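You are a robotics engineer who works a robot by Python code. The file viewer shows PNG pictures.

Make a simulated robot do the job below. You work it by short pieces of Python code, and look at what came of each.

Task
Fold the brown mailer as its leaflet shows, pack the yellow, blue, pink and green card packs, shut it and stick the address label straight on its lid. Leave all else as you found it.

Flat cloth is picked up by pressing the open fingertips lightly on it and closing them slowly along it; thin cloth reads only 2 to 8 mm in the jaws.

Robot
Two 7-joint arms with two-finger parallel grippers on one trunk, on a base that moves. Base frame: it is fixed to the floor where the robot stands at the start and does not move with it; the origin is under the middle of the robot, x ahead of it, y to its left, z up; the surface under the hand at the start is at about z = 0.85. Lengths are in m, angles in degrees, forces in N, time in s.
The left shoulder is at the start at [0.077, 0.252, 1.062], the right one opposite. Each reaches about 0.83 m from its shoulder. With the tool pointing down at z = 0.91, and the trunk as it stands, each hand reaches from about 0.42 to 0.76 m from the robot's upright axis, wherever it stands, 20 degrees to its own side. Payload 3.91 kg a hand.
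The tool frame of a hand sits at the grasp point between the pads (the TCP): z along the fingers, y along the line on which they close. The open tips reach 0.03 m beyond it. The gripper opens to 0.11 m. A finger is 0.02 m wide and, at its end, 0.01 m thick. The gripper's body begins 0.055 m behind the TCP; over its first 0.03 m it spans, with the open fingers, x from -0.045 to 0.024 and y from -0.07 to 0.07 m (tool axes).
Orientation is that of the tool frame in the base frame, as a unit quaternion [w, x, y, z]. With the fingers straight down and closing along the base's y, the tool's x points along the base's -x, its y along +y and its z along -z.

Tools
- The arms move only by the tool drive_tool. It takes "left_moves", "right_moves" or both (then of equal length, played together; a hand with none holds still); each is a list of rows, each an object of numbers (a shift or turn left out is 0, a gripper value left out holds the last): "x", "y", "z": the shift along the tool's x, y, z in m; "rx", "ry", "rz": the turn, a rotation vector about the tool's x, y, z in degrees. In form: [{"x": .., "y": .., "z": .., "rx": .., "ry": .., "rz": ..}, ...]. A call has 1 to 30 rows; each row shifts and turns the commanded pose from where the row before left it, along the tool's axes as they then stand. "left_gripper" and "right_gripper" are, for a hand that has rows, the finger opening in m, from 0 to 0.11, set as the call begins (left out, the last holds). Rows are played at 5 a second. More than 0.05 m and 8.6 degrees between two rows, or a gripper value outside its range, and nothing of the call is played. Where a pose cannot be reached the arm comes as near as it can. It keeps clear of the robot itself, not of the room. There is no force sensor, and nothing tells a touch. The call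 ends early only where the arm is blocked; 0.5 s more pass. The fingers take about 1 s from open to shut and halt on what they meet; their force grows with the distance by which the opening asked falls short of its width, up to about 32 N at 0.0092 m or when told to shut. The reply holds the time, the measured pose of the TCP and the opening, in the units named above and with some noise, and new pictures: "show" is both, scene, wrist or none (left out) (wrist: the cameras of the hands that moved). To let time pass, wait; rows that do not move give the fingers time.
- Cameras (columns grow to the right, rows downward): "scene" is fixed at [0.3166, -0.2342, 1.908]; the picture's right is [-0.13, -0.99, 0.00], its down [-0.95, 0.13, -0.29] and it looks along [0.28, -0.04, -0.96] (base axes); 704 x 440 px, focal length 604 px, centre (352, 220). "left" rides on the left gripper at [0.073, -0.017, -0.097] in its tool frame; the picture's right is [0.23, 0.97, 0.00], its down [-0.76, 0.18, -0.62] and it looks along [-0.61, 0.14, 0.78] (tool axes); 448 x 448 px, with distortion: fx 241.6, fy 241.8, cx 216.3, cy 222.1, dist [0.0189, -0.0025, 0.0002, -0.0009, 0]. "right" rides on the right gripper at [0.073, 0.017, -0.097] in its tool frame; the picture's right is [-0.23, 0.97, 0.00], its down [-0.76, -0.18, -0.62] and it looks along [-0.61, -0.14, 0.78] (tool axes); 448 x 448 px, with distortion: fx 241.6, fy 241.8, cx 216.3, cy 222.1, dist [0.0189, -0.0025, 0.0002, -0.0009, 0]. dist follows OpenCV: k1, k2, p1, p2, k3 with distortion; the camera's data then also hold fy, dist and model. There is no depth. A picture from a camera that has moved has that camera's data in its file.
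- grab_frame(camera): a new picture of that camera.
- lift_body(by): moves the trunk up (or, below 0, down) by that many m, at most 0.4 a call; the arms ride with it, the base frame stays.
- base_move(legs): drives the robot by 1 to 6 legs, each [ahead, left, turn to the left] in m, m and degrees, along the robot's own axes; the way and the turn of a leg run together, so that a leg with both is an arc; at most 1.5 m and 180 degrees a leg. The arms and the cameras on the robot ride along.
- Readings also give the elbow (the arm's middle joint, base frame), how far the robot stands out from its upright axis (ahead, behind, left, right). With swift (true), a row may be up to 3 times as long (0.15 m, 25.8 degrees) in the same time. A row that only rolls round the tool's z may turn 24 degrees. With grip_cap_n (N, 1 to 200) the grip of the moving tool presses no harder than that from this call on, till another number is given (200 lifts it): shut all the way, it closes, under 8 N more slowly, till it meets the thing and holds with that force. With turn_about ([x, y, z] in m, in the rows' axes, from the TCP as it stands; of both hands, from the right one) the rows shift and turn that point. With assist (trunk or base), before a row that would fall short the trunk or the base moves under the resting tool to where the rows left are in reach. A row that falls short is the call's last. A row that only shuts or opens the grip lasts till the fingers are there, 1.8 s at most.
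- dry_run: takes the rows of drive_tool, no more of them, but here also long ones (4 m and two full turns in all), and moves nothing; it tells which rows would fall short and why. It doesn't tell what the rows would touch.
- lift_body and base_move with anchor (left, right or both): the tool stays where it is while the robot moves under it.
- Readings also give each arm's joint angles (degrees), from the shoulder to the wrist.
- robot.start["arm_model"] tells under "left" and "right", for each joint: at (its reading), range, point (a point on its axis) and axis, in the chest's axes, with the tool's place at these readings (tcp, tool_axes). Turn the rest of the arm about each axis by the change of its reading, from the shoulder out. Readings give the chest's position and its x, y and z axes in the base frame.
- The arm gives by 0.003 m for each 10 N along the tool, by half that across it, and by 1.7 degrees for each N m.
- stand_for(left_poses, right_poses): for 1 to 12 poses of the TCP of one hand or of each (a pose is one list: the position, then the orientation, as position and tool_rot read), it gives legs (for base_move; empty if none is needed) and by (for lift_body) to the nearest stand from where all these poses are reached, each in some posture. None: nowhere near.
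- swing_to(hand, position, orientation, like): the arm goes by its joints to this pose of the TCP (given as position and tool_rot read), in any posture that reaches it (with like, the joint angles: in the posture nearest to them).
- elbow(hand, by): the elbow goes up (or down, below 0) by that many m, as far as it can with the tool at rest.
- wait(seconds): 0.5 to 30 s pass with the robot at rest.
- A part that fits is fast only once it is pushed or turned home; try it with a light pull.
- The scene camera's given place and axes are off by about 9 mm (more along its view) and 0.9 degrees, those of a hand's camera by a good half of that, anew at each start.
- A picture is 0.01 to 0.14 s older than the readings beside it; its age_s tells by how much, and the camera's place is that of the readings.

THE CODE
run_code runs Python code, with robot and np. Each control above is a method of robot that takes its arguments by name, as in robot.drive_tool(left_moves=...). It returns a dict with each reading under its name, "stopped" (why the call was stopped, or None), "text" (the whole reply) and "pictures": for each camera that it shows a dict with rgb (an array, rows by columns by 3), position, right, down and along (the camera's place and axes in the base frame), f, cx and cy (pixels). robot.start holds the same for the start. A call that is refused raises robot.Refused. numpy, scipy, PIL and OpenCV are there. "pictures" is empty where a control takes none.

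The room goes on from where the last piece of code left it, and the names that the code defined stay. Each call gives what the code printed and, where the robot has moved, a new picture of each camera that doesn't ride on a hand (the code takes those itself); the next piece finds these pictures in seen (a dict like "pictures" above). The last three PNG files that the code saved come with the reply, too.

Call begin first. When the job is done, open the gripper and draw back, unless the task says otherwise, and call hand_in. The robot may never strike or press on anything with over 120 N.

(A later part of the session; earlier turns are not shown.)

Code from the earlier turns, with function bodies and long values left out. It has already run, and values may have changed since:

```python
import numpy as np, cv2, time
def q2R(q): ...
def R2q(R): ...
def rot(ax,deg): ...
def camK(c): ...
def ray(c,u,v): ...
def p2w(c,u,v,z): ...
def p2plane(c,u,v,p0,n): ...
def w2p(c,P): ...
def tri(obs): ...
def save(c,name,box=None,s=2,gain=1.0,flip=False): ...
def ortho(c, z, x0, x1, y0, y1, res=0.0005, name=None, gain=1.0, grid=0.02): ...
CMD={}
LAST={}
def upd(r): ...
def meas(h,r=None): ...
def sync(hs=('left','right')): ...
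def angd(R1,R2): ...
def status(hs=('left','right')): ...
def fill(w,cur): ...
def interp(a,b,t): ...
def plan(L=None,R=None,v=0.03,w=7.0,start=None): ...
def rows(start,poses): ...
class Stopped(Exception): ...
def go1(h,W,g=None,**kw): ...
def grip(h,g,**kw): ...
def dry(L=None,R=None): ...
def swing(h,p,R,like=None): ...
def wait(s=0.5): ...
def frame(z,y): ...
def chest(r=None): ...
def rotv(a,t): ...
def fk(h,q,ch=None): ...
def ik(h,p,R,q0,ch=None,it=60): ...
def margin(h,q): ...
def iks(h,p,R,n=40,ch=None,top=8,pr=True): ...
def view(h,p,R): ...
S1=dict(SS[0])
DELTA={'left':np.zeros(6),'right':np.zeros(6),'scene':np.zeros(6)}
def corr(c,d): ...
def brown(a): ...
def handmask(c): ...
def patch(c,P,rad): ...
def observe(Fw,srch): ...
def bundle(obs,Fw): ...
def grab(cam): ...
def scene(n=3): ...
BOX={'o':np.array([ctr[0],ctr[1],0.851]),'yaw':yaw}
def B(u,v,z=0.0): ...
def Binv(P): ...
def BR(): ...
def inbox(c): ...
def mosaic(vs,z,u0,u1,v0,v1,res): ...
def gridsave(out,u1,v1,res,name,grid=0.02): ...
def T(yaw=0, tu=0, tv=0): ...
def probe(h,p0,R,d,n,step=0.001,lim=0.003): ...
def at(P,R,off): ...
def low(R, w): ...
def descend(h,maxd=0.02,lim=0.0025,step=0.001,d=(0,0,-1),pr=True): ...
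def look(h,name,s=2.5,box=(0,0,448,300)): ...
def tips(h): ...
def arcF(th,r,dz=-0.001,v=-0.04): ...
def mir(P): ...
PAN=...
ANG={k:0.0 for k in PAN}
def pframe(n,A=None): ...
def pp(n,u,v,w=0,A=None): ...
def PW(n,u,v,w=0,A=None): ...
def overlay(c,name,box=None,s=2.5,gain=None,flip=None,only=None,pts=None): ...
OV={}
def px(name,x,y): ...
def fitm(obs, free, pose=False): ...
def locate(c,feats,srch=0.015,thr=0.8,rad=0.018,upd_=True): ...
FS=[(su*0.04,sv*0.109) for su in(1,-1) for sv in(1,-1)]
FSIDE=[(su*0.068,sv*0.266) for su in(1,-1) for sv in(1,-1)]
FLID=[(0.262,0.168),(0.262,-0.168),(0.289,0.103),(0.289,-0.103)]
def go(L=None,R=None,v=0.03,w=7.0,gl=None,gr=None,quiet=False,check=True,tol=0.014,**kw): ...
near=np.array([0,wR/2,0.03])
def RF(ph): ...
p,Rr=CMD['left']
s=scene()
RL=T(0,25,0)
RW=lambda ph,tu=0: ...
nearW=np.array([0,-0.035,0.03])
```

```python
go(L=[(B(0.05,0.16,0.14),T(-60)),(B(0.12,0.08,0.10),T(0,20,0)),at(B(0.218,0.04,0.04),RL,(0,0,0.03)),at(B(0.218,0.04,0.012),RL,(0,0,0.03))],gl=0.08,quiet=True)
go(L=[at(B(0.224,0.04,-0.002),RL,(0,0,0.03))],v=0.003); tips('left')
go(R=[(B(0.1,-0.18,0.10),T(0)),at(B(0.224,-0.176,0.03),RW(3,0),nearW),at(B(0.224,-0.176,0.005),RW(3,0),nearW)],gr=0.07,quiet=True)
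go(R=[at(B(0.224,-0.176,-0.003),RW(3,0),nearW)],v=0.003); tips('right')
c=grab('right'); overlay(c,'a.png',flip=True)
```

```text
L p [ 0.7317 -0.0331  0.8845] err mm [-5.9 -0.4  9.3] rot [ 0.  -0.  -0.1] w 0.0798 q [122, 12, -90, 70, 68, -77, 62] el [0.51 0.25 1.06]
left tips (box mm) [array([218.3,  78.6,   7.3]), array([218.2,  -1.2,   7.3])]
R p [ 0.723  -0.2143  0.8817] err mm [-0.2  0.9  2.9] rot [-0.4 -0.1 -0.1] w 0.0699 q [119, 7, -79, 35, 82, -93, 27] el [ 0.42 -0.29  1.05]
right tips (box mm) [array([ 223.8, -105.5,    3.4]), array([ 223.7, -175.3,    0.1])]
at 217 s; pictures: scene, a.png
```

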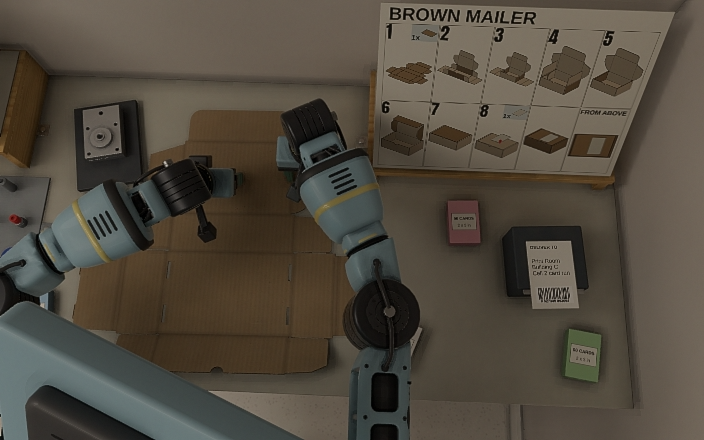

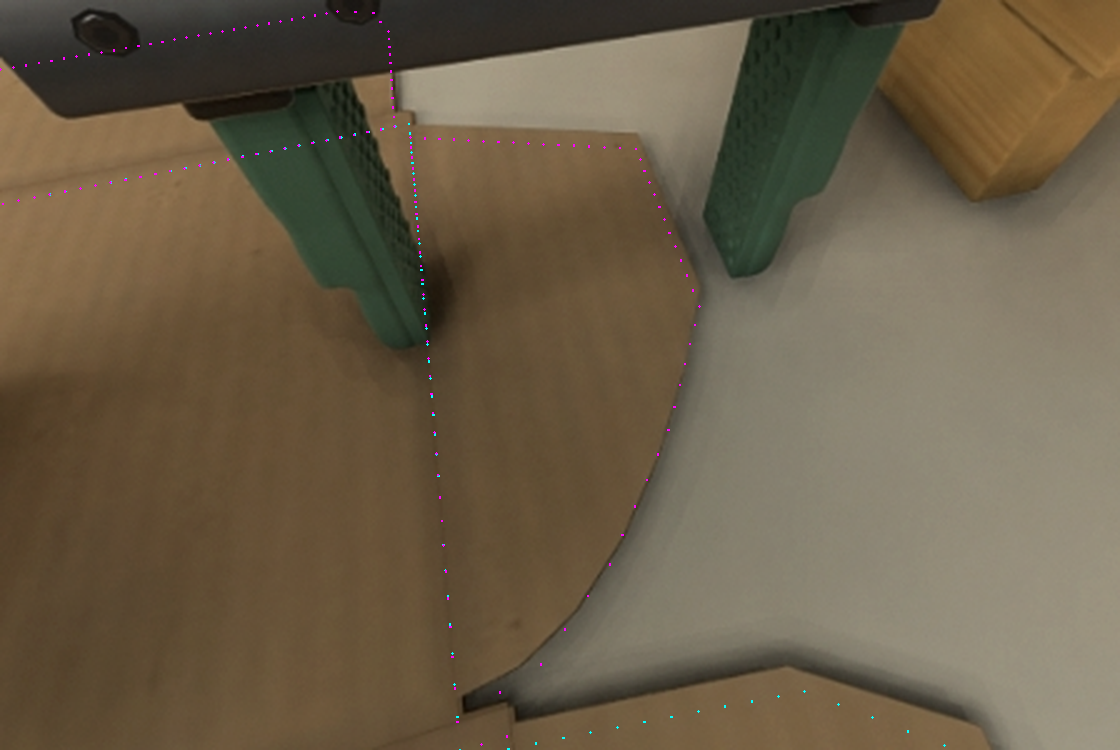

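```python
BOX['o']=B(0.0045,0,0)
def arcW(th,r,dz=-0.002,u=0.222):
    t=np.radians(th); return B(u,-0.1045-r*np.cos(t),dz+r*np.sin(t))
W=[at(B(0.222,v,-0.0025),RW(3),nearW) for v in(-0.171,-0.167,-0.164)]
W+=[at(arcW(t,r),RW(ph),nearW) for t,r,ph in ((8,.0585,3),(21,.058,3),(36,.0575,5),(50,.0565,10),(62,.055,16))]
go(R=W); tips('right'); tips('left')
ANG['WR']=55
c=grab('right'); overlay(c,'a.png',flip=True)
go(R=[at(B(0.222,-0.160,0.04),RW(16),nearW),at(B(0.222,-0.185,0.025),RW(16),nearW)],v=0.008); wait()
ANG['WR']=32
c=grab('right'); overlay(c,'b.png',flip=True)
```

```text
R p [ 0.7306 -0.1859  0.9408] err mm [-0.6 -7.6  5.8] rot [-1.6 -0.4 -0.2] w 0.0712 q [124, 6, -76, 32, 91, -93, 26] el [ 0.42 -0.29  1.08]
right tips (box mm) [array([222.8, -70.6,  70.6]), array([ 222.9, -139.6,   52.9])]
left tips (box mm) [array([213.7,  79.6,   7. ]), array([213.8,  -0.2,   7. ])]
R p [ 0.7228 -0.2326  0.9147] err mm [-0.3 -0.3  1.2] rot [-0.3 -0.5  0.1] w 0.0701 q [120, 14, -74, 39, 91, -92, 24] el [ 0.41 -0.33  1.06]
at 222 s; pictures: scene, a.png, b.png
```

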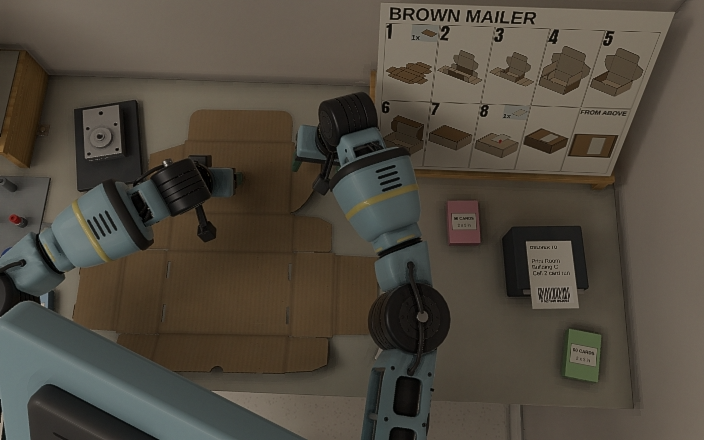

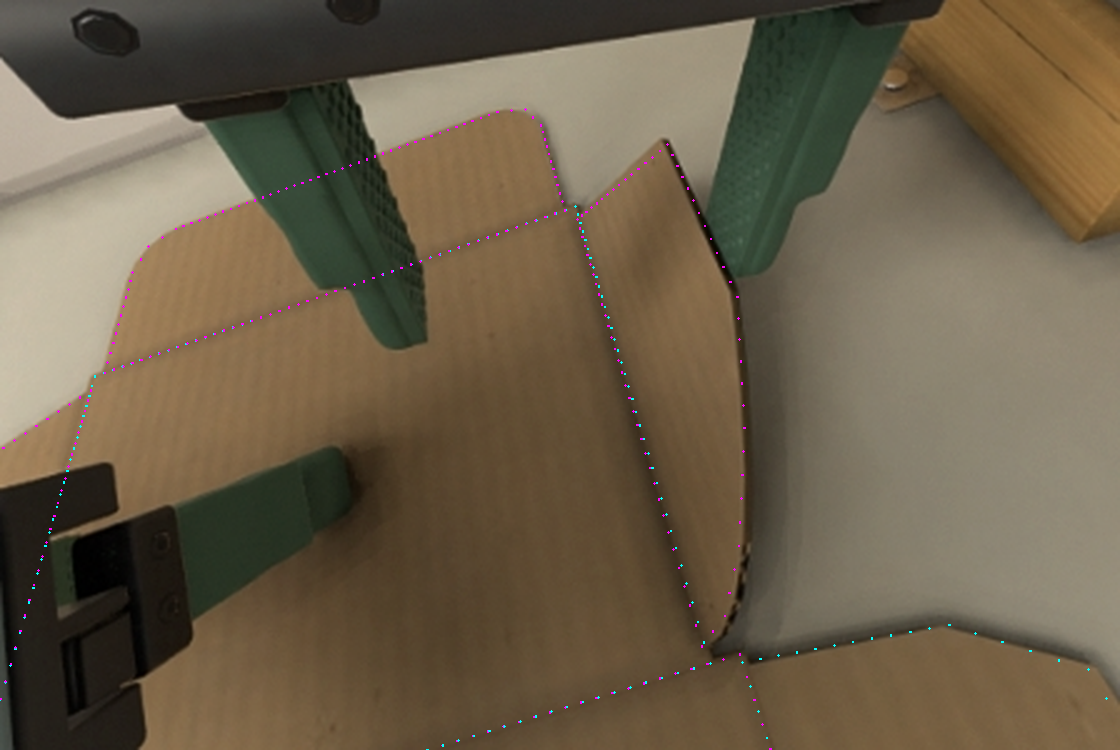

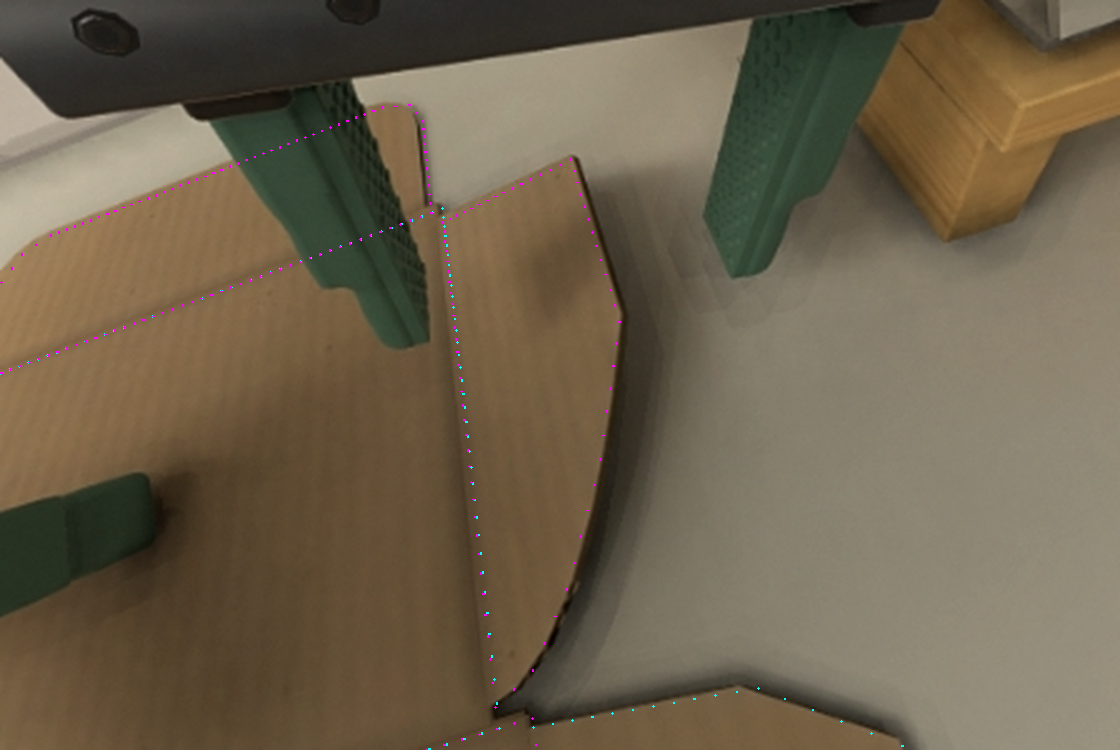

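```python
lib5=r'''
from scipy.spatial import cKDTree
from matplotlib.path import Path as _Path
'''
try: exec(lib5)
except Exception as e: print(e)
lib5=r'''
from scipy.spatial import cKDTree
def _boxpts(lo,hi,st=0.005):
    g=[np.linspace(a,b,max(2,int(np.ceil((b-a)/st))+1)) for a,b in zip(lo,hi)]
    X=np.stack(np.meshgrid(*g,indexing='ij'),-1); m=np.zeros(X.shape[:3],bool)
    m[[0,-1]]=1; m[:,[0,-1]]=1; m[:,:,[0,-1]]=1
    return X[m]
def _cyl(r,z0,z1,st=0.008):
    a=np.linspace(0,2*np.pi,int(2*np.pi*r/st),endpoint=False)
    return np.vstack([np.c_[r*np.cos(a),r*np.sin(a),np.full_like(a,z)] for z in np.linspace(z0,z1,int((z1-z0)/st)+2)])
_HC={}
def handpts(h,w):
    k=(h,round(w,3))
    if k not in _HC:
        f=np.vstack([_boxpts((-.01,w/2,0.003),(.01,w/2+.0095,0.03),0.003),_boxpts((-.01,w/2,-.055),(.01,w/2+.016,0.003),0.004)])
        cy=-0.017 if h=='left' else 0.017; Y=max(0.058,w/2+0.016)
        _HC[k]={'f+':f,'f-':f*[1,-1,1],'body':np.vstack([_boxpts((-.02,-Y,-.085),(.024,Y,-.055)),_boxpts((-.045,-.03,-.085),(-.02,.03,-.055)),_boxpts((-.04,-.056,-.135),(.03,.056,-.085))]),
          'cam':np.vstack([_boxpts((.062,cy-.02,-.128),(.104,cy+.02,-.086)),np.linspace((.08,cy,-.11),(.04,cy/2,-.14),10)]),'wrist':_cyl(0.055,-0.245,-0.14)}
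    return _HC[k]
_PC={}
def panpts(n,A=None):
    if n not in _PC:
        P=np.array(PAN[n][3],np.float32); E=np.vstack([np.linspace(a,b,max(2,int(np.linalg.norm(a-b)/2))) for a,b in zip(P,np.roll(P,-1,0))])
        G=np.stack(np.meshgrid(np.arange(P[:,0].min(),P[:,0].max(),3),np.arange(P[:,1].min(),P[:,1].max(),3)),-1).reshape(-1,2)
        G=np.array([g for g in G if cv2.pointPolygonTest(P,(float(g[0]),float(g[1])),False)>0]).reshape(-1,2)
        Q=np.vstack([E,G]); _PC[n]=np.c_[Q,np.zeros(len(Q))]/1000
    R,t=pframe(n,A); return (_PC[n]@R.T+t)@BR().T+BOX['o']
OBST={}
def addbox(name,c,half,R): OBST[name]=(np.array(c,float),np.array(half,float),R)
def sdbox(P,ob):
    c,hf,R=ob; q=np.abs((P-c)@R)-hf
    return np.linalg.norm(np.maximum(q,0),axis=1)+np.minimum(q.max(1),0)
def clear(h,pose,w,A=None,other=None,panels=None,q=None):
    p,R=pose; out={}; parts={k:P@R.T+p for k,P in handpts(h,w).items()}
    if q is not None:
        pts=fk(h,q)[2]; e,wr=pts[3],pts[5]; d=(wr-e); L=np.linalg.norm(d); F=frame(d,np.cross(d,[0.01,0.02,1]))
        parts['arm']=np.vstack([_cyl(0.058,-0.05,L-0.17,0.012),_cyl(0.07,L-0.17,L-0.07,0.012),_cyl(0.05,L-0.07,L,0.012)])@F.T+e
    T_={n:cKDTree(panpts(n,A)) for n in (PAN if panels is None else panels)}
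    if other is not None:
        oh='left' if h=='right' else 'right'; (op,oR),ow=other
        T_['hand']=cKDTree(np.vstack(list(handpts(oh,ow).values()))@oR.T+op)
    for k,P in parts.items():
        out[k,'table']=P[:,2].min()-0.850
        for n,ob in OBST.items(): out[k,n]=sdbox(P,ob).min()
        for n,t in T_.items(): out[k,n]=t.query(P,distance_upper_bound=0.04)[0].min()-0.001
    return out
def check(h,poses,w,As=None,other=None,lim=0.015,arm=True,labels=None,q0=None,panels=None):
    q=np.array(q0 if q0 is not None else LAST[h+'_joint angles'])
    for i,ps in enumerate(poses):
        e=0
        if arm: q,e=ik(h,ps[0],ps[1],q)
        o=clear(h,ps,w[i] if np.ndim(w) else w,As[i] if As else None,other[i] if isinstance(other,list) else other,panels=panels,q=q if arm else None)
        bad=sorted([(v,k) for k,v in o.items() if v<lim])
        print(labels[i] if labels else i,('q %s m%d%s'%(np.round(q).astype(int),margin(h,q),' IK FAIL' if e>1e-3 else '') if arm else ''),' '.join('%s/%s:%d'%(k[0],k[1],round(v*1000)) for v,k in bad[:9]))
def Aw(**kw):
    A=dict(ANG); A.update(kw); return A
def PR(n,A=None): return BR()@pframe(n,A)[0]
'''
open('lib5.py','w').write(lib5); exec(lib5)
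S1c=corr(S1,DELTA['scene'])
def rect(name,pix,z,zb=0.85,c=None):
    P=np.array([p2w(c or S1c,u,v,z) for u,v in pix]); e=(P[1]-P[0]+P[2]-P[3])/2; f=(P[3]-P[0]+P[2]-P[1])/2
    R=rot('z',np.degrees(np.arctan2(e[1],e[0]))); cc=P.mean(0); cc[2]=(z+zb)/2
    addbox(name,cc,(np.linalg.norm(e)/2,np.linalg.norm(f)/2,(z-zb)/2),R); print(name,cc,OBST[name][1]*2,round(np.degrees(np.arctan2(e[1],e[0])),1))
rect('gearbase',[(77,191),(74,109),(136,100),(143,182)],0.868)
rect('gear',[(85,159),(82,110),(120,104),(122,154)],0.915)
rect('white',[(375,358),(393,316),(422,327),(404,372)],0.869)
rect('pink',[(449,243),(447,201),(478,201),(481,243)],0.869)
rect('blue',[(15,338),(17,290),(48,289),(44,337)],0.869)
rect('disp',[(506,288),(512,226),(581,226),(588,289)],0.91)
# leaflet board and stand
a=p2w(S1c,373,167,0.885); b=p2w(S1c,611,175,0.885); print(a,b)
for z in(1.1,1.13,1.16): print(z,p2w(S1c,381,3,z),p2w(S1c,674,12,z),np.linalg.norm(p2w(S1c,381,3,z)-p2w(S1c,674,12,z)),np.linalg.norm(a-b))
print(p2w(S1c,367,181,0.85),p2w(S1c,367,176,0.88),p2w(S1c,371,71,0.88))
```

```text
No module named 'matplotlib'
gearbase [0.8324 0.161  0.859 ] [0.1706 0.1202 0.018 ] 2.6
gear [0.8365 0.1523 0.8825] [0.0997 0.0678 0.065 ] 2.2
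white [ 0.398  -0.3295  0.8595] [0.08   0.0534 0.019 ] -31.1
pink [ 0.597  -0.4788  0.8595] [0.0795 0.0571 0.019 ] -7.0
blue [0.5289 0.2956 0.8595] [0.0835 0.0519 0.019 ] -2.0
disp [ 0.5063 -0.5991  0.88  ] [0.1101 0.1289 0.06  ] -12.1
[ 0.7172 -0.3288  0.885 ] [ 0.6465 -0.7579  0.885 ]
1.1 [ 0.9079 -0.361   1.1   ] [ 0.8325 -0.8172  1.1   ] 0.4624691470587505 0.4349000249457484
1.13 [ 0.886  -0.3565  1.13  ] [ 0.8134 -0.7961  1.13  ] 0.44552661422411133 0.4349000249457484
1.16 [ 0.8642 -0.3521  1.16  ] [ 0.7943 -0.775   1.16  ] 0.42858408138947207 0.4349000249457484
[ 0.7043 -0.3167  0.85  ] [ 0.703  -0.3159  0.88  ] [ 0.9177 -0.3526  0.88  ]
at 222 s; pictures: none, as the robot has not moved
```

```python
a=np.array([0.717,-0.329,0.885]); b=np.array([0.6465,-0.758,0.885]); t=np.array([0.872,-0.354,1.149])
ey=(a-b)/np.linalg.norm(a-b); ez=(t-a); ez-=ey*(ez@ey); Lz=np.linalg.norm(ez); ez/=Lz; ex=np.cross(ey,ez)
addbox('leaf',(a+b)/2+ez*Lz/2+ex*0.02,(0.02,0.22,Lz/2),np.column_stack([ex,ey,ez]))
Rs=rot('z',-9.5); addbox('stand',np.array([0.703,-0.316,0.868])+Rs@np.array([0.11,-0.225,0]),(0.11,0.225,0.018),Rs)
addbox('backwall',np.array([0.898,-0.337,1.2])+Rs@np.array([0.05,0,0]),(0.05,1.5,0.5),Rs)
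addbox('rightwall',np.array([0.6235,-0.77,1.2])+Rs@np.array([0,-0.05,0]),(1.5,0.05,0.5),Rs)
addbox('pegs',np.array([0.75,0.50,0.93]),(0.10,0.20,0.08),Rs)
addbox('pegplate',np.array([0.70,0.50,0.865]),(0.11,0.215,0.015),Rs)
def wingpose(A,yw=30,u=222,d=26,side='WR'):
    R=PR(side,A)@rot('z',-yw)@frame((0,1,0),(0,0,1))
    return at(PW(side,u,-104.5-d,0,A),R,(0,0,0.03))
print(BR().T@wingpose(Aw(WR=40))[1])
seq=[(0,0,40),(10,3,40),(20,6,38),(35,9,34),(50,10,28),(65,10,22),(80,10,15),(95,10,10),(112,10,8),(118,10,8),(90,0,0),(90,0,-24)]
As=[Aw(K=k,lid=l,WR=w_) for k,l,w_ in seq]
for yw in(30,):
    check('right',[wingpose(A,yw) for A in As],0.012,As,labels=seq,panels=[n for n in PAN if n!='WR'])
```

```text
[[-0.866  -0.      0.5   ]
 [ 0.383   0.6428  0.6634]
 [-0.3214  0.766  -0.5567]]
(0, 0, 40) q [ 97  38 -62  84  86 -45  46] m60 f-/table:3 body/table:13
(10, 3, 40) q [ 95  42 -62  93  77 -35  48] m51 
(20, 6, 38) q [ 91  46 -60  99  68 -24  48] m44 
(35, 9, 34) q [ 85  49 -59 105  60  -7  44] m39 arm/white:10
(50, 10, 28) q [ 91  54 -73 105  58  17  40] m39 cam/IR:-1 arm/white:0 cam/table:0 cam/TR:1 cam/SR:3 wrist/white:8 wrist/table:12 arm/table:15
(65, 10, 22) q [ 93  54 -79 102  48  35  40] m41 wrist/table:-18 cam/table:-13 arm/white:-8 arm/table:-1 cam/IR:0 wrist/white:0 cam/SR:0 cam/TR:0 wrist/IR:8
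(80, 10, 15) q [ 94  53 -81  97  37  51  40] m46 wrist/table:-37 cam/table:-21 arm/table:-13 arm/white:-9 cam/SR:-1 wrist/IR:0 cam/IR:0 cam/TR:0 cam/KR:4
(95, 10, 10) q [ 94  52 -82  94  28  63  35] m50 wrist/table:-45 cam/table:-31 arm/table:-20 arm/white:-7 cam/IR:-1 cam/TR:0 cam/SR:0 wrist/IR:0 cam/KR:0
(112, 10, 8) q [ 93  52 -82  93  19  71  25] m43 wrist/table:-51 cam/table:-38 arm/table:-26 arm/white:-9 cam/SR:-1 cam/IR:0 body/table:0 wrist/IR:0 body/IR:0
(118, 10, 8) q [ 92  52 -81  93  16  73  20] m41 wrist/table:-55 cam/table:-40 arm/table:-29 body/table:-8 arm/white:-7 cam/SR:-1 body/IR:0 cam/IR:0 cam/TR:0
(90, 0, 0) q [100  48 -87  86  28  67  56] m48 wrist/table:-36 cam/table:-20 arm/table:-9 cam/IR:-1 cam/TR:0 cam/SR:0 cam/KR:1 wrist/IR:5 arm/white:7
(90, 0, -24) q [105  32 -90  57  22  96  76] m18 wrist/table:-36 cam/table:-20 wrist/stand:-16 arm/table:-9 cam/SR:0 wrist/leaf:0 cam/TR:1 cam/IR:2 cam/KR:5
at 222 s; pictures: none, as the robot has not moved
```

```python
seq=[(0,0,42,30),(10,3,42,28),(20,6,40,22),(35,9,36,10),(50,10,32,-2),(65,10,28,-12),(80,10,22,-22),(95,10,18,-28),(112,10,15,-30),(118,10,15,-30),(90,0,0,-25),(90,0,-24,-25)]
As=[Aw(K=k,lid=l,WR=w_) for k,l,w_,y in seq]
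PS=[wingpose(A,s_[3]) for A,s_ in zip(As,seq)]
H1=at(B(0.015,0.0,0.003),T(0,10,0),(0,0,0.03))
H2=at(B(-0.015,0.105,0.006),T(0,15,-38),(0,0,0.03))
check('right',PS,0.007,As,labels=seq,panels=[n for n in PAN if n!='WR'],other=[(H1,0.08)]*6+[(H2,0)]*6,lim=0.025)
print('left')
check('left',[H1]*6+[H2]*6,[0.08]*6+[0]*6,As,labels=seq,panels=[n for n in PAN if n!='base'],lim=0.02)
```

```text
(0, 0, 42, 30) q [ 98  38 -63  84  85 -46  48] m60 f-/table:6 body/table:17 f+/table:18 f-/lid:20 f+/lid:20
(10, 3, 42, 28) q [ 97  42 -63  92  78 -38  47] m52 f-/lid:21 f+/lid:21
(20, 6, 40, 22) q [ 95  45 -61  95  83 -33  36] m48 f-/lid:22 f+/lid:22
(35, 9, 36, 10) q [ 94  48 -57  98  98 -34  11] m46 f+/lid:24 f-/lid:24
(50, 10, 32, -2) q [ 93  50 -53 101 106 -39  -5] m43 f-/lid:25 f+/lid:25
(65, 10, 28, -12) q [ 93  53 -51 106 107 -43 -16] m37 f-/lid:23 f+/lid:23
(80, 10, 22, -22) q [ 93  56 -50 112 106 -46 -26] m31 f+/lid:22 f-/lid:22
(95, 10, 18, -28) q [ 91  61 -49 122 100 -42 -32] m21 f-/lid:21 f+/lid:21
(112, 10, 15, -30) q [ 83  69 -49 134  89 -30 -39] m10 f-/lid:20 f+/lid:20
(118, 10, 15, -30) q [ 78  72 -49 137  82 -23 -40] m6 f-/lid:20 f+/lid:20
(90, 0, 0, -25) q [100  48 -53  94 126 -68 -53] m37 f+/lid:21 f-/lid:21
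(90, 0, -24, -25) q [108  32 -55  66 133 -97 -72] m18 f+/lid:21 f-/lid:21
left
(0, 0, 42, 30) q [121  15 -87 102  79 -92  87] m22 f+/table:1 f-/table:1
(10, 3, 42, 28) q [121  15 -87 102  79 -92  87] m22 f+/table:1 f-/table:1
(20, 6, 40, 22) q [121  15 -87 102  79 -92  87] m22 f+/table:1 f-/table:1
(35, 9, 36, 10) q [121  15 -87 102  79 -92  87] m22 f+/table:1 f-/table:1
(50, 10, 32, -2) q [121  15 -87 102  79 -92  87] m22 f+/table:1 f-/table:1
(65, 10, 28, -12) q [121  15 -87 102  79 -92  87] m22 f+/table:1 f-/table:1
(80, 10, 22, -22) q [103  58 -76 130  77 -55  78] m13 f+/table:-2 f+/SL:0 f-/table:4 f-/SL:10
(95, 10, 18, -28) q [103  58 -76 130  77 -55  78] m13 f+/table:-2 f+/SL:0 f-/table:4 f-/SL:10
(112, 10, 15, -30) q [103  58 -76 130  77 -55  78] m13 f+/table:-2 f+/SL:0 body/WL:1 f-/table:4 f-/SL:10 wrist/WL:14
(118, 10, 15, -30) q [103  58 -76 130  77 -55  78] m13 f+/table:-2 body/WL:-1 f+/SL:0 f-/table:4 f-/SL:10 wrist/WL:14 body/lid:19
(90, 0, 0, -25) q [103  58 -76 130  77 -55  78] m13 f+/table:-2 f+/SL:0 f-/table:4 f-/SL:10
(90, 0, -24, -25) q [103  58 -76 130  77 -55  78] m13 f+/table:-2 f+/SL:0 f-/table:4 f-/SL:10
at 222 s; pictures: none, as the robot has not moved
```

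```python
go(L=[(CMD['left'][0]+[0,0,0.04],None),at(B(0.03,0.0,0.04),T(0,10,0),(0,0,0.03)),at(B(0.02,0.0,0.01),T(0,10,0),(0,0,0.03))],quiet=True)
go(L=[at(B(0.02,0.0,-0.003),T(0,10,0),(0,0,0.03))],v=0.004); tips('left')
Rw=wingpose(Aw(WR=42),30)[1]
def entry(d,off): 
    return at(PW('WR',222-(d-26)*0.55,-104.5-d,off,Aw(WR=32)),Rw,(0,0,0.03))
P0=entry(78,0)
path=[(CMD['right'][0]+[-0.03,0,0.03],None),(P0[0]+[-0.01,0,0.04],Rw),P0,entry(60,0),entry(45,2),entry(26,6)]
check('right',[interp(fill(path[0],CMD['right']),path[1],t) for t in(0,.33,.66)]+path[1:],[0.07,.02,.02,.02,.02,.02,.02,.02],lim=0.02)
```

```text
L p [ 0.5394 -0.0435  0.8838] err mm [-2.4  0.4  7.3] rot [ 0.1 -0.  -0.1] w 0.0799 q [121, 15, -87, 101, 80, -92, 87] el [0.51 0.27 1.05]
left tips (box mm) [array([17.7, 40. ,  4.3]), array([ 17.5, -39.9,   4.2])]
0 q [121  21 -73  54  93 -94  33] m20 
1 q [115  32 -68  71  93 -82  41] m33 
2 q [109  41 -63  84  92 -68  46] m47 
3 q [101  48 -59  95  89 -52  51] m49 
4 q [ 97  47 -60  92  88 -48  47] m52 
5 q [ 97  44 -61  89  87 -47  47] m55 f+/WR:8 f-/WR:8 f-/table:15
6 q [ 97  41 -62  87  86 -47  48] m57 f-/WR:4 f-/table:9 f+/WR:10
7 q [ 98  38 -63  84  84 -46  48] m60 f-/WR:-1 f-/table:2 f+/WR:14 body/table:18
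at 226 s; pictures: scene
```

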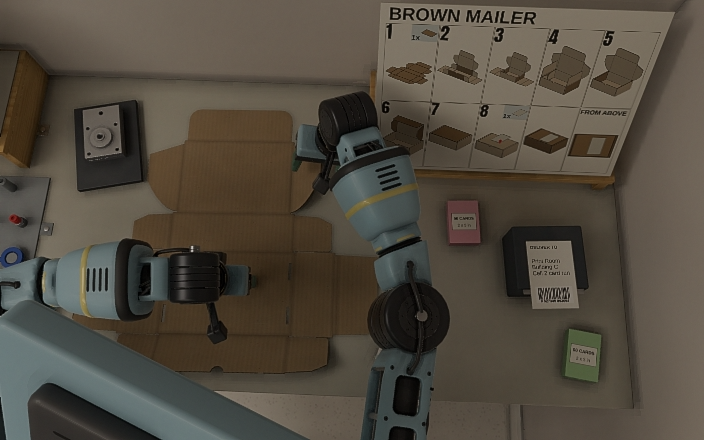

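```python
go(R=path[:1],quiet=True)
go(R=path[1:3],gr=0.02,v=0.02)
c=grab('right'); overlay(c,'a.png',flip=True)
s=scene(); locate(s,FS+FSIDE+[FLID[0]]+FLID[2:],thr=0.9,upd_=False)
```

```text
R p [ 0.6767 -0.256   0.9106] err mm [ 1.2 -0.1  0.6] rot [-0.1 -0.3  0.1] w 0.0199 q [98, 47, -62, 92, 89, -47, 47] el [ 0.29 -0.49  0.97]
n 8 shift mm [-0.7 -0.5] turn 0.18 res [0.2 0.9 0.2 0.2 0.2 0.4 0.1 0.9]
at 230 s; pictures: scene, a.png
```

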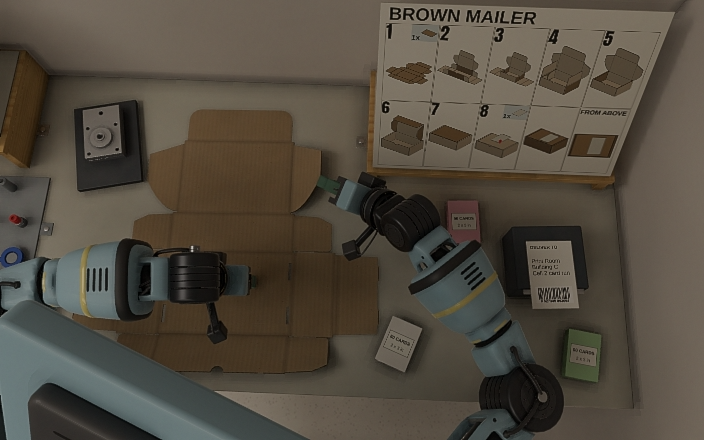

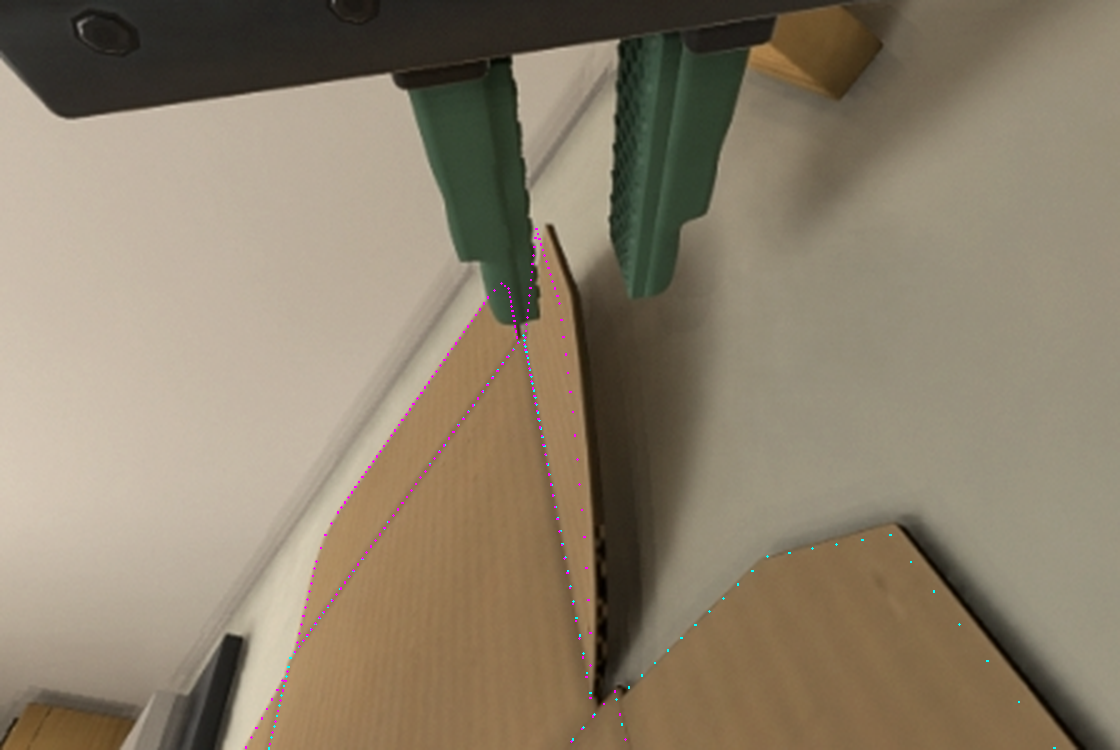

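```python
go(R=path[3:],v=0.008,quiet=True)
def wp(k,l,w_,y,d=26): return wingpose(Aw(K=k,lid=l,WR=w_),y,d=d)
go(R=[wp(3,1,42,30)],v=0.005,quiet=True)
go(R=[wp(6,2,42,29)],gr=0.008,v=0.004,quiet=True)
key=np.array(seq[:10],float)
def wk(k,d=26): return wp(k,*[np.interp(k,key[:,0],key[:,i]) for i in(1,2,3)],d=d)
go(R=[wk(k,d=np.interp(k,[6,30],[26,20])) for k in range(10,36,3)])
ANG.update(K=34,lid=9,WR=36); c=grab('right'); overlay(c,'a.png',flip=True)
go(R=[wk(k,20) for k in range(37,66,3)])
ANG.update(K=64,lid=10,WR=28); c=grab('right'); overlay(c,'b.png',flip=True); overlay(scene(),'c.png',s=3)
```

```text
R p [ 0.6707 -0.21    0.9612] err mm [ 1.2 -1.1  0.4] rot [-0.4 -0.3 -0.2] w 0.0097 q [93, 46, -56, 97, 95, -34, 14] el [ 0.28 -0.48  0.96]
R p [ 0.6096 -0.2069  1.0016] err mm [-0.3 -3.2  0.4] rot [ 0.1 -0.1 -0.8] w 0.0104 q [92, 52, -50, 106, 104, -42, -14] el [ 0.26 -0.51  0.97]
at 238 s; pictures: scene, a.png, b.png, c.png
```

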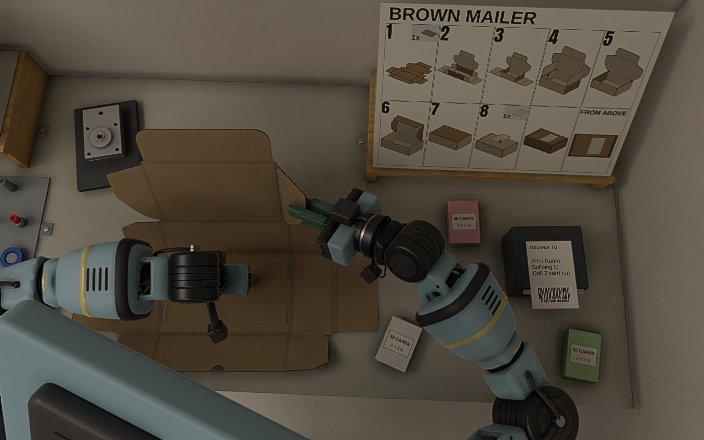

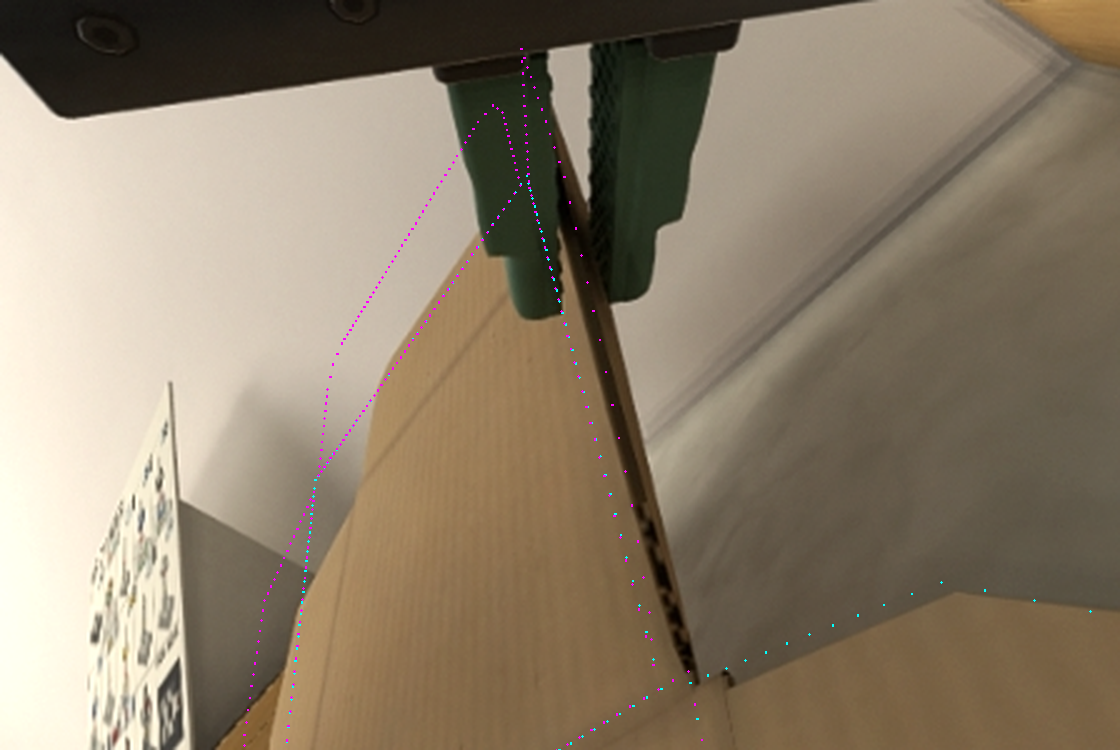

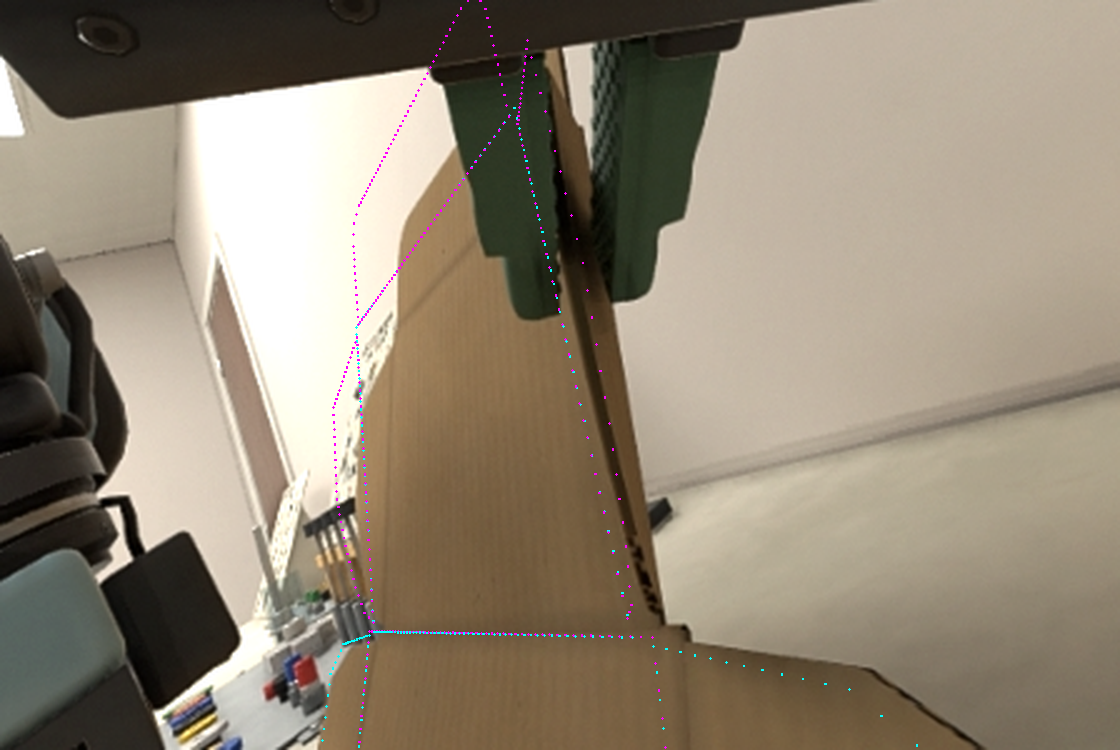

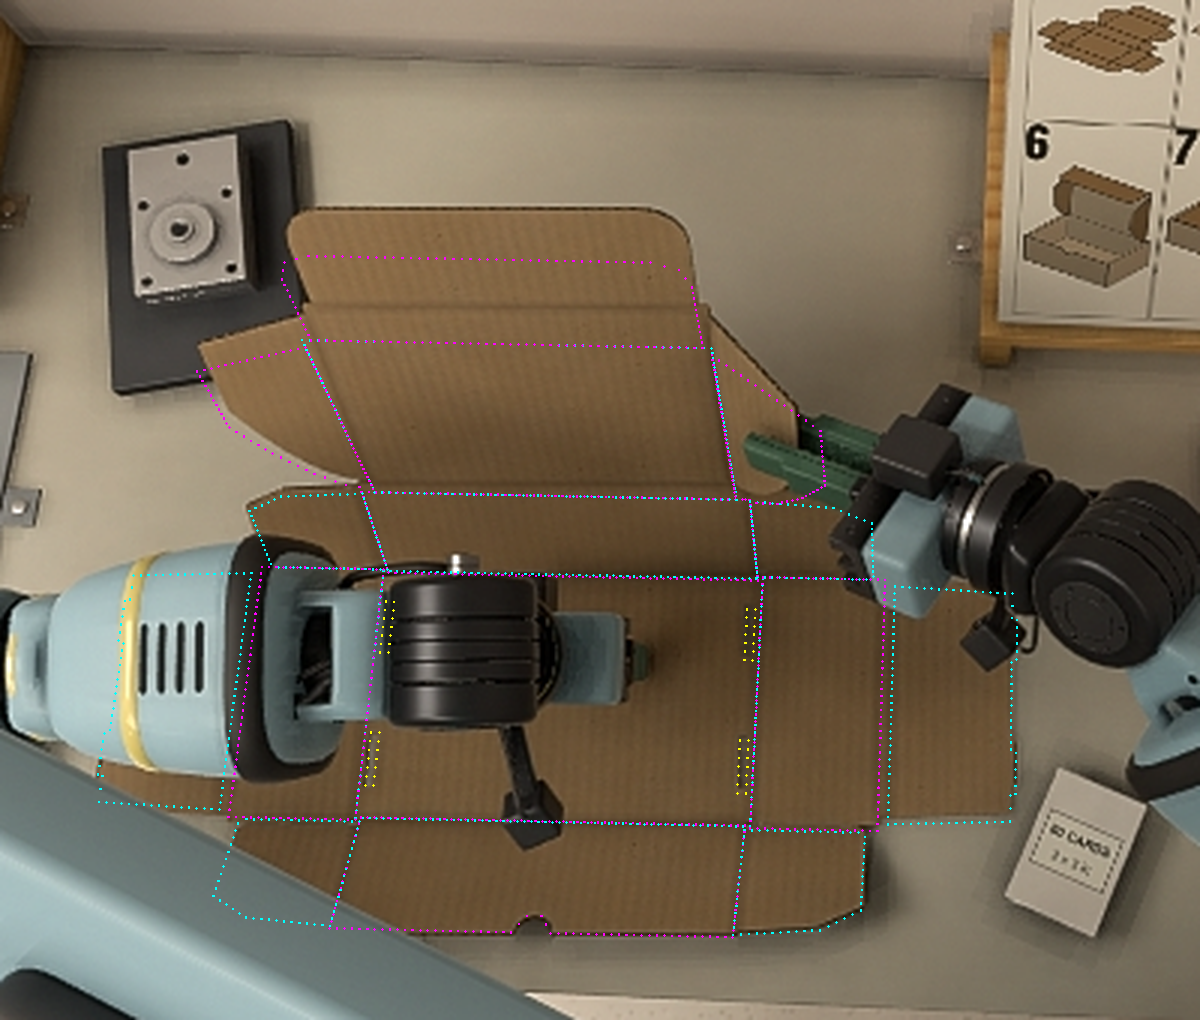

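```python
fitm([('c.png',303,305,'lid',291,104.5),('c.png',708,305,'lid',291,-104.5),('c.png',247,505,'KL',128,182),('c.png',197,345,'WL',262,168),('c.png',797,408,'WR',262,-168),
      ('b.png',872,668,'KR',141,-160),('b.png',686,627,'K',146.5,-112),('c.png',500,209,'tuck',358,-5)],['K','lid','WL','WR','tuck'])
overlay(OV['c.png'][0],'c.png',s=3); overlay(OV['b.png'][0],'b.png',flip=True)
def inpanel(n,P):
    R,t=pframe(n); return np.round(R.T@(Binv(P)-t)*1000,1)
p,R=meas('right'); print(inpanel('WR',p+R[:,2]*0.03),inpanel('WR',p))
```

```text
{'K': 58.8, 'lid': 7.1, 'WL': 5.6, 'WR': 44.7, 'tuck': 1.8} {'o': array([ 0.5272, -0.0417,  0.85  ]), 'yaw': np.float64(-8.496396779748547)} res [ 3.9 -1.1  2.9  1.5  1.7 -0.2  3.2  0.8  1.   1.5 -2.5 -6.7  2.7 -3.2  0.6  0.2]
[ 221.1 -137.8    3.8] [ 224.8 -166.6   -3.7]
at 238 s; pictures: c.png, b.png
```

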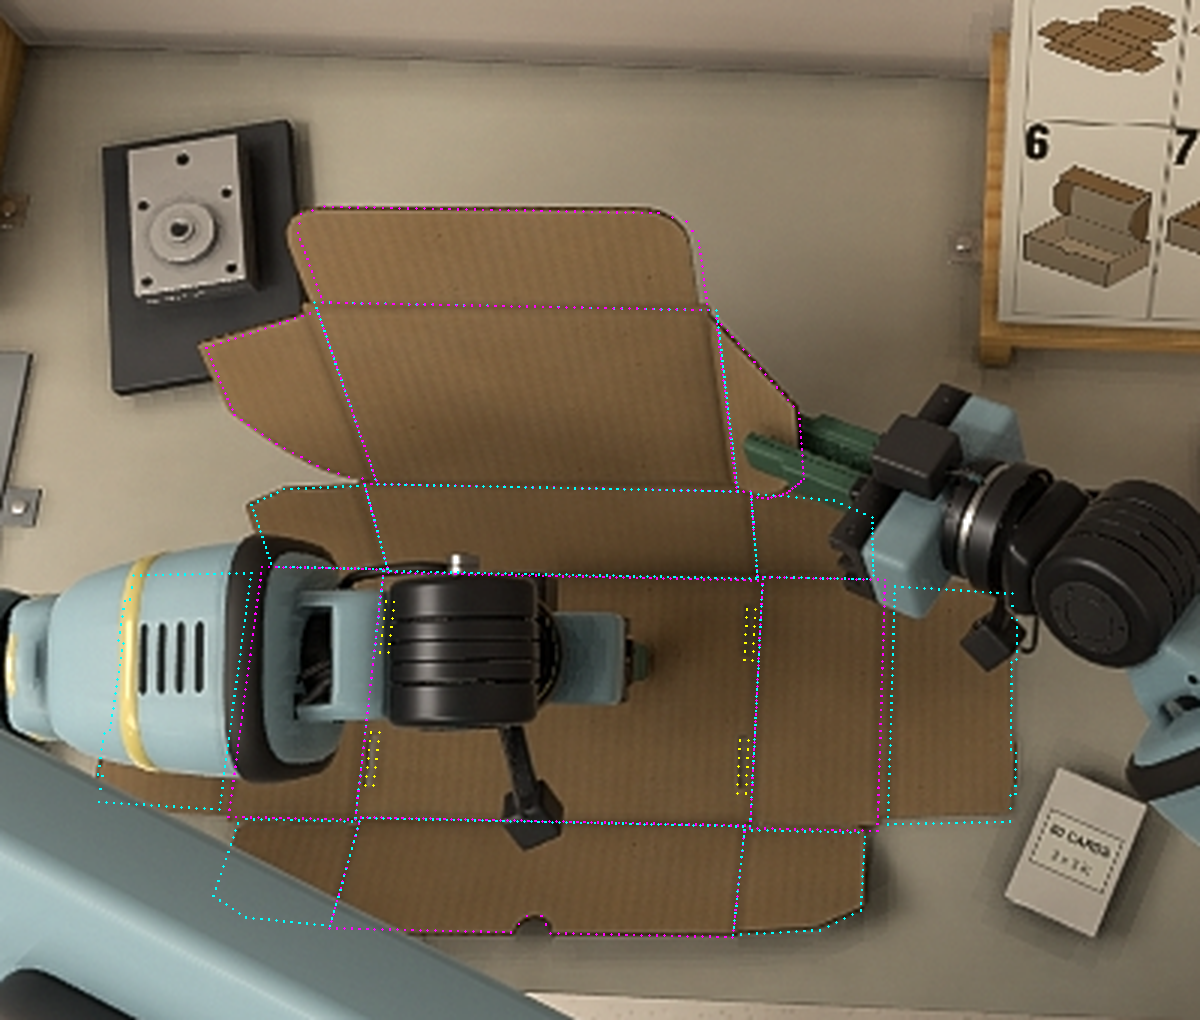

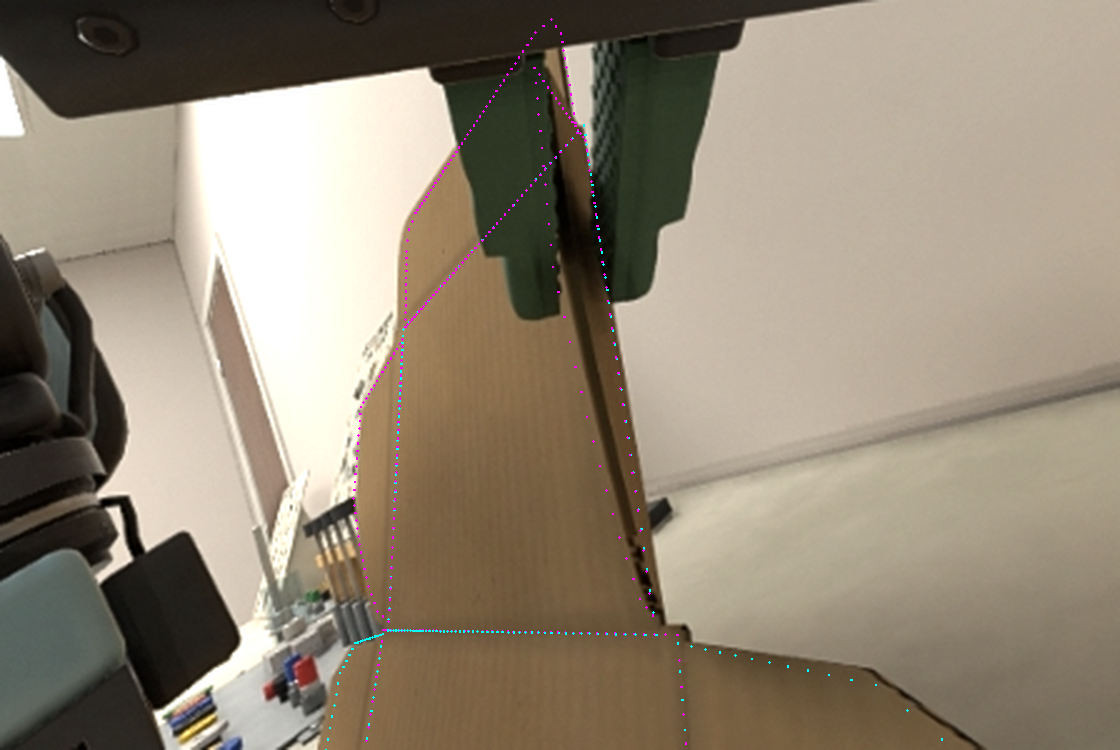

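```python
go(R=[wp(60,8,34,-8,d=26)],gr=0.022,v=0.004,quiet=True)
go(R=[wp(50,5,34,-2,d=28),wp(40,2,32,4,d=28),wp(35,0,30,6,d=28)],v=0.008,quiet=True)
c=grab('right'); ANG.update(K=36,lid=0,WR=30,WL=0,tuck=0); overlay(c,'a.png',flip=True)
go(R=[wp(35,0,30,6,d=90)],v=0.01); wait()
c=grab('right'); overlay(c,'b.png',flip=True); overlay(scene(),'c.png',s=3)
```

```text
R p [ 0.6528 -0.2702  0.9838] err mm [-0.2  0.9  0.3] rot [-0.4 -0.2  0.2] w 0.0223 q [94, 49, -48, 88, 116, -53, 2] el [ 0.27 -0.5   0.97]
at 244 s; pictures: scene, a.png, b.png, c.png
```

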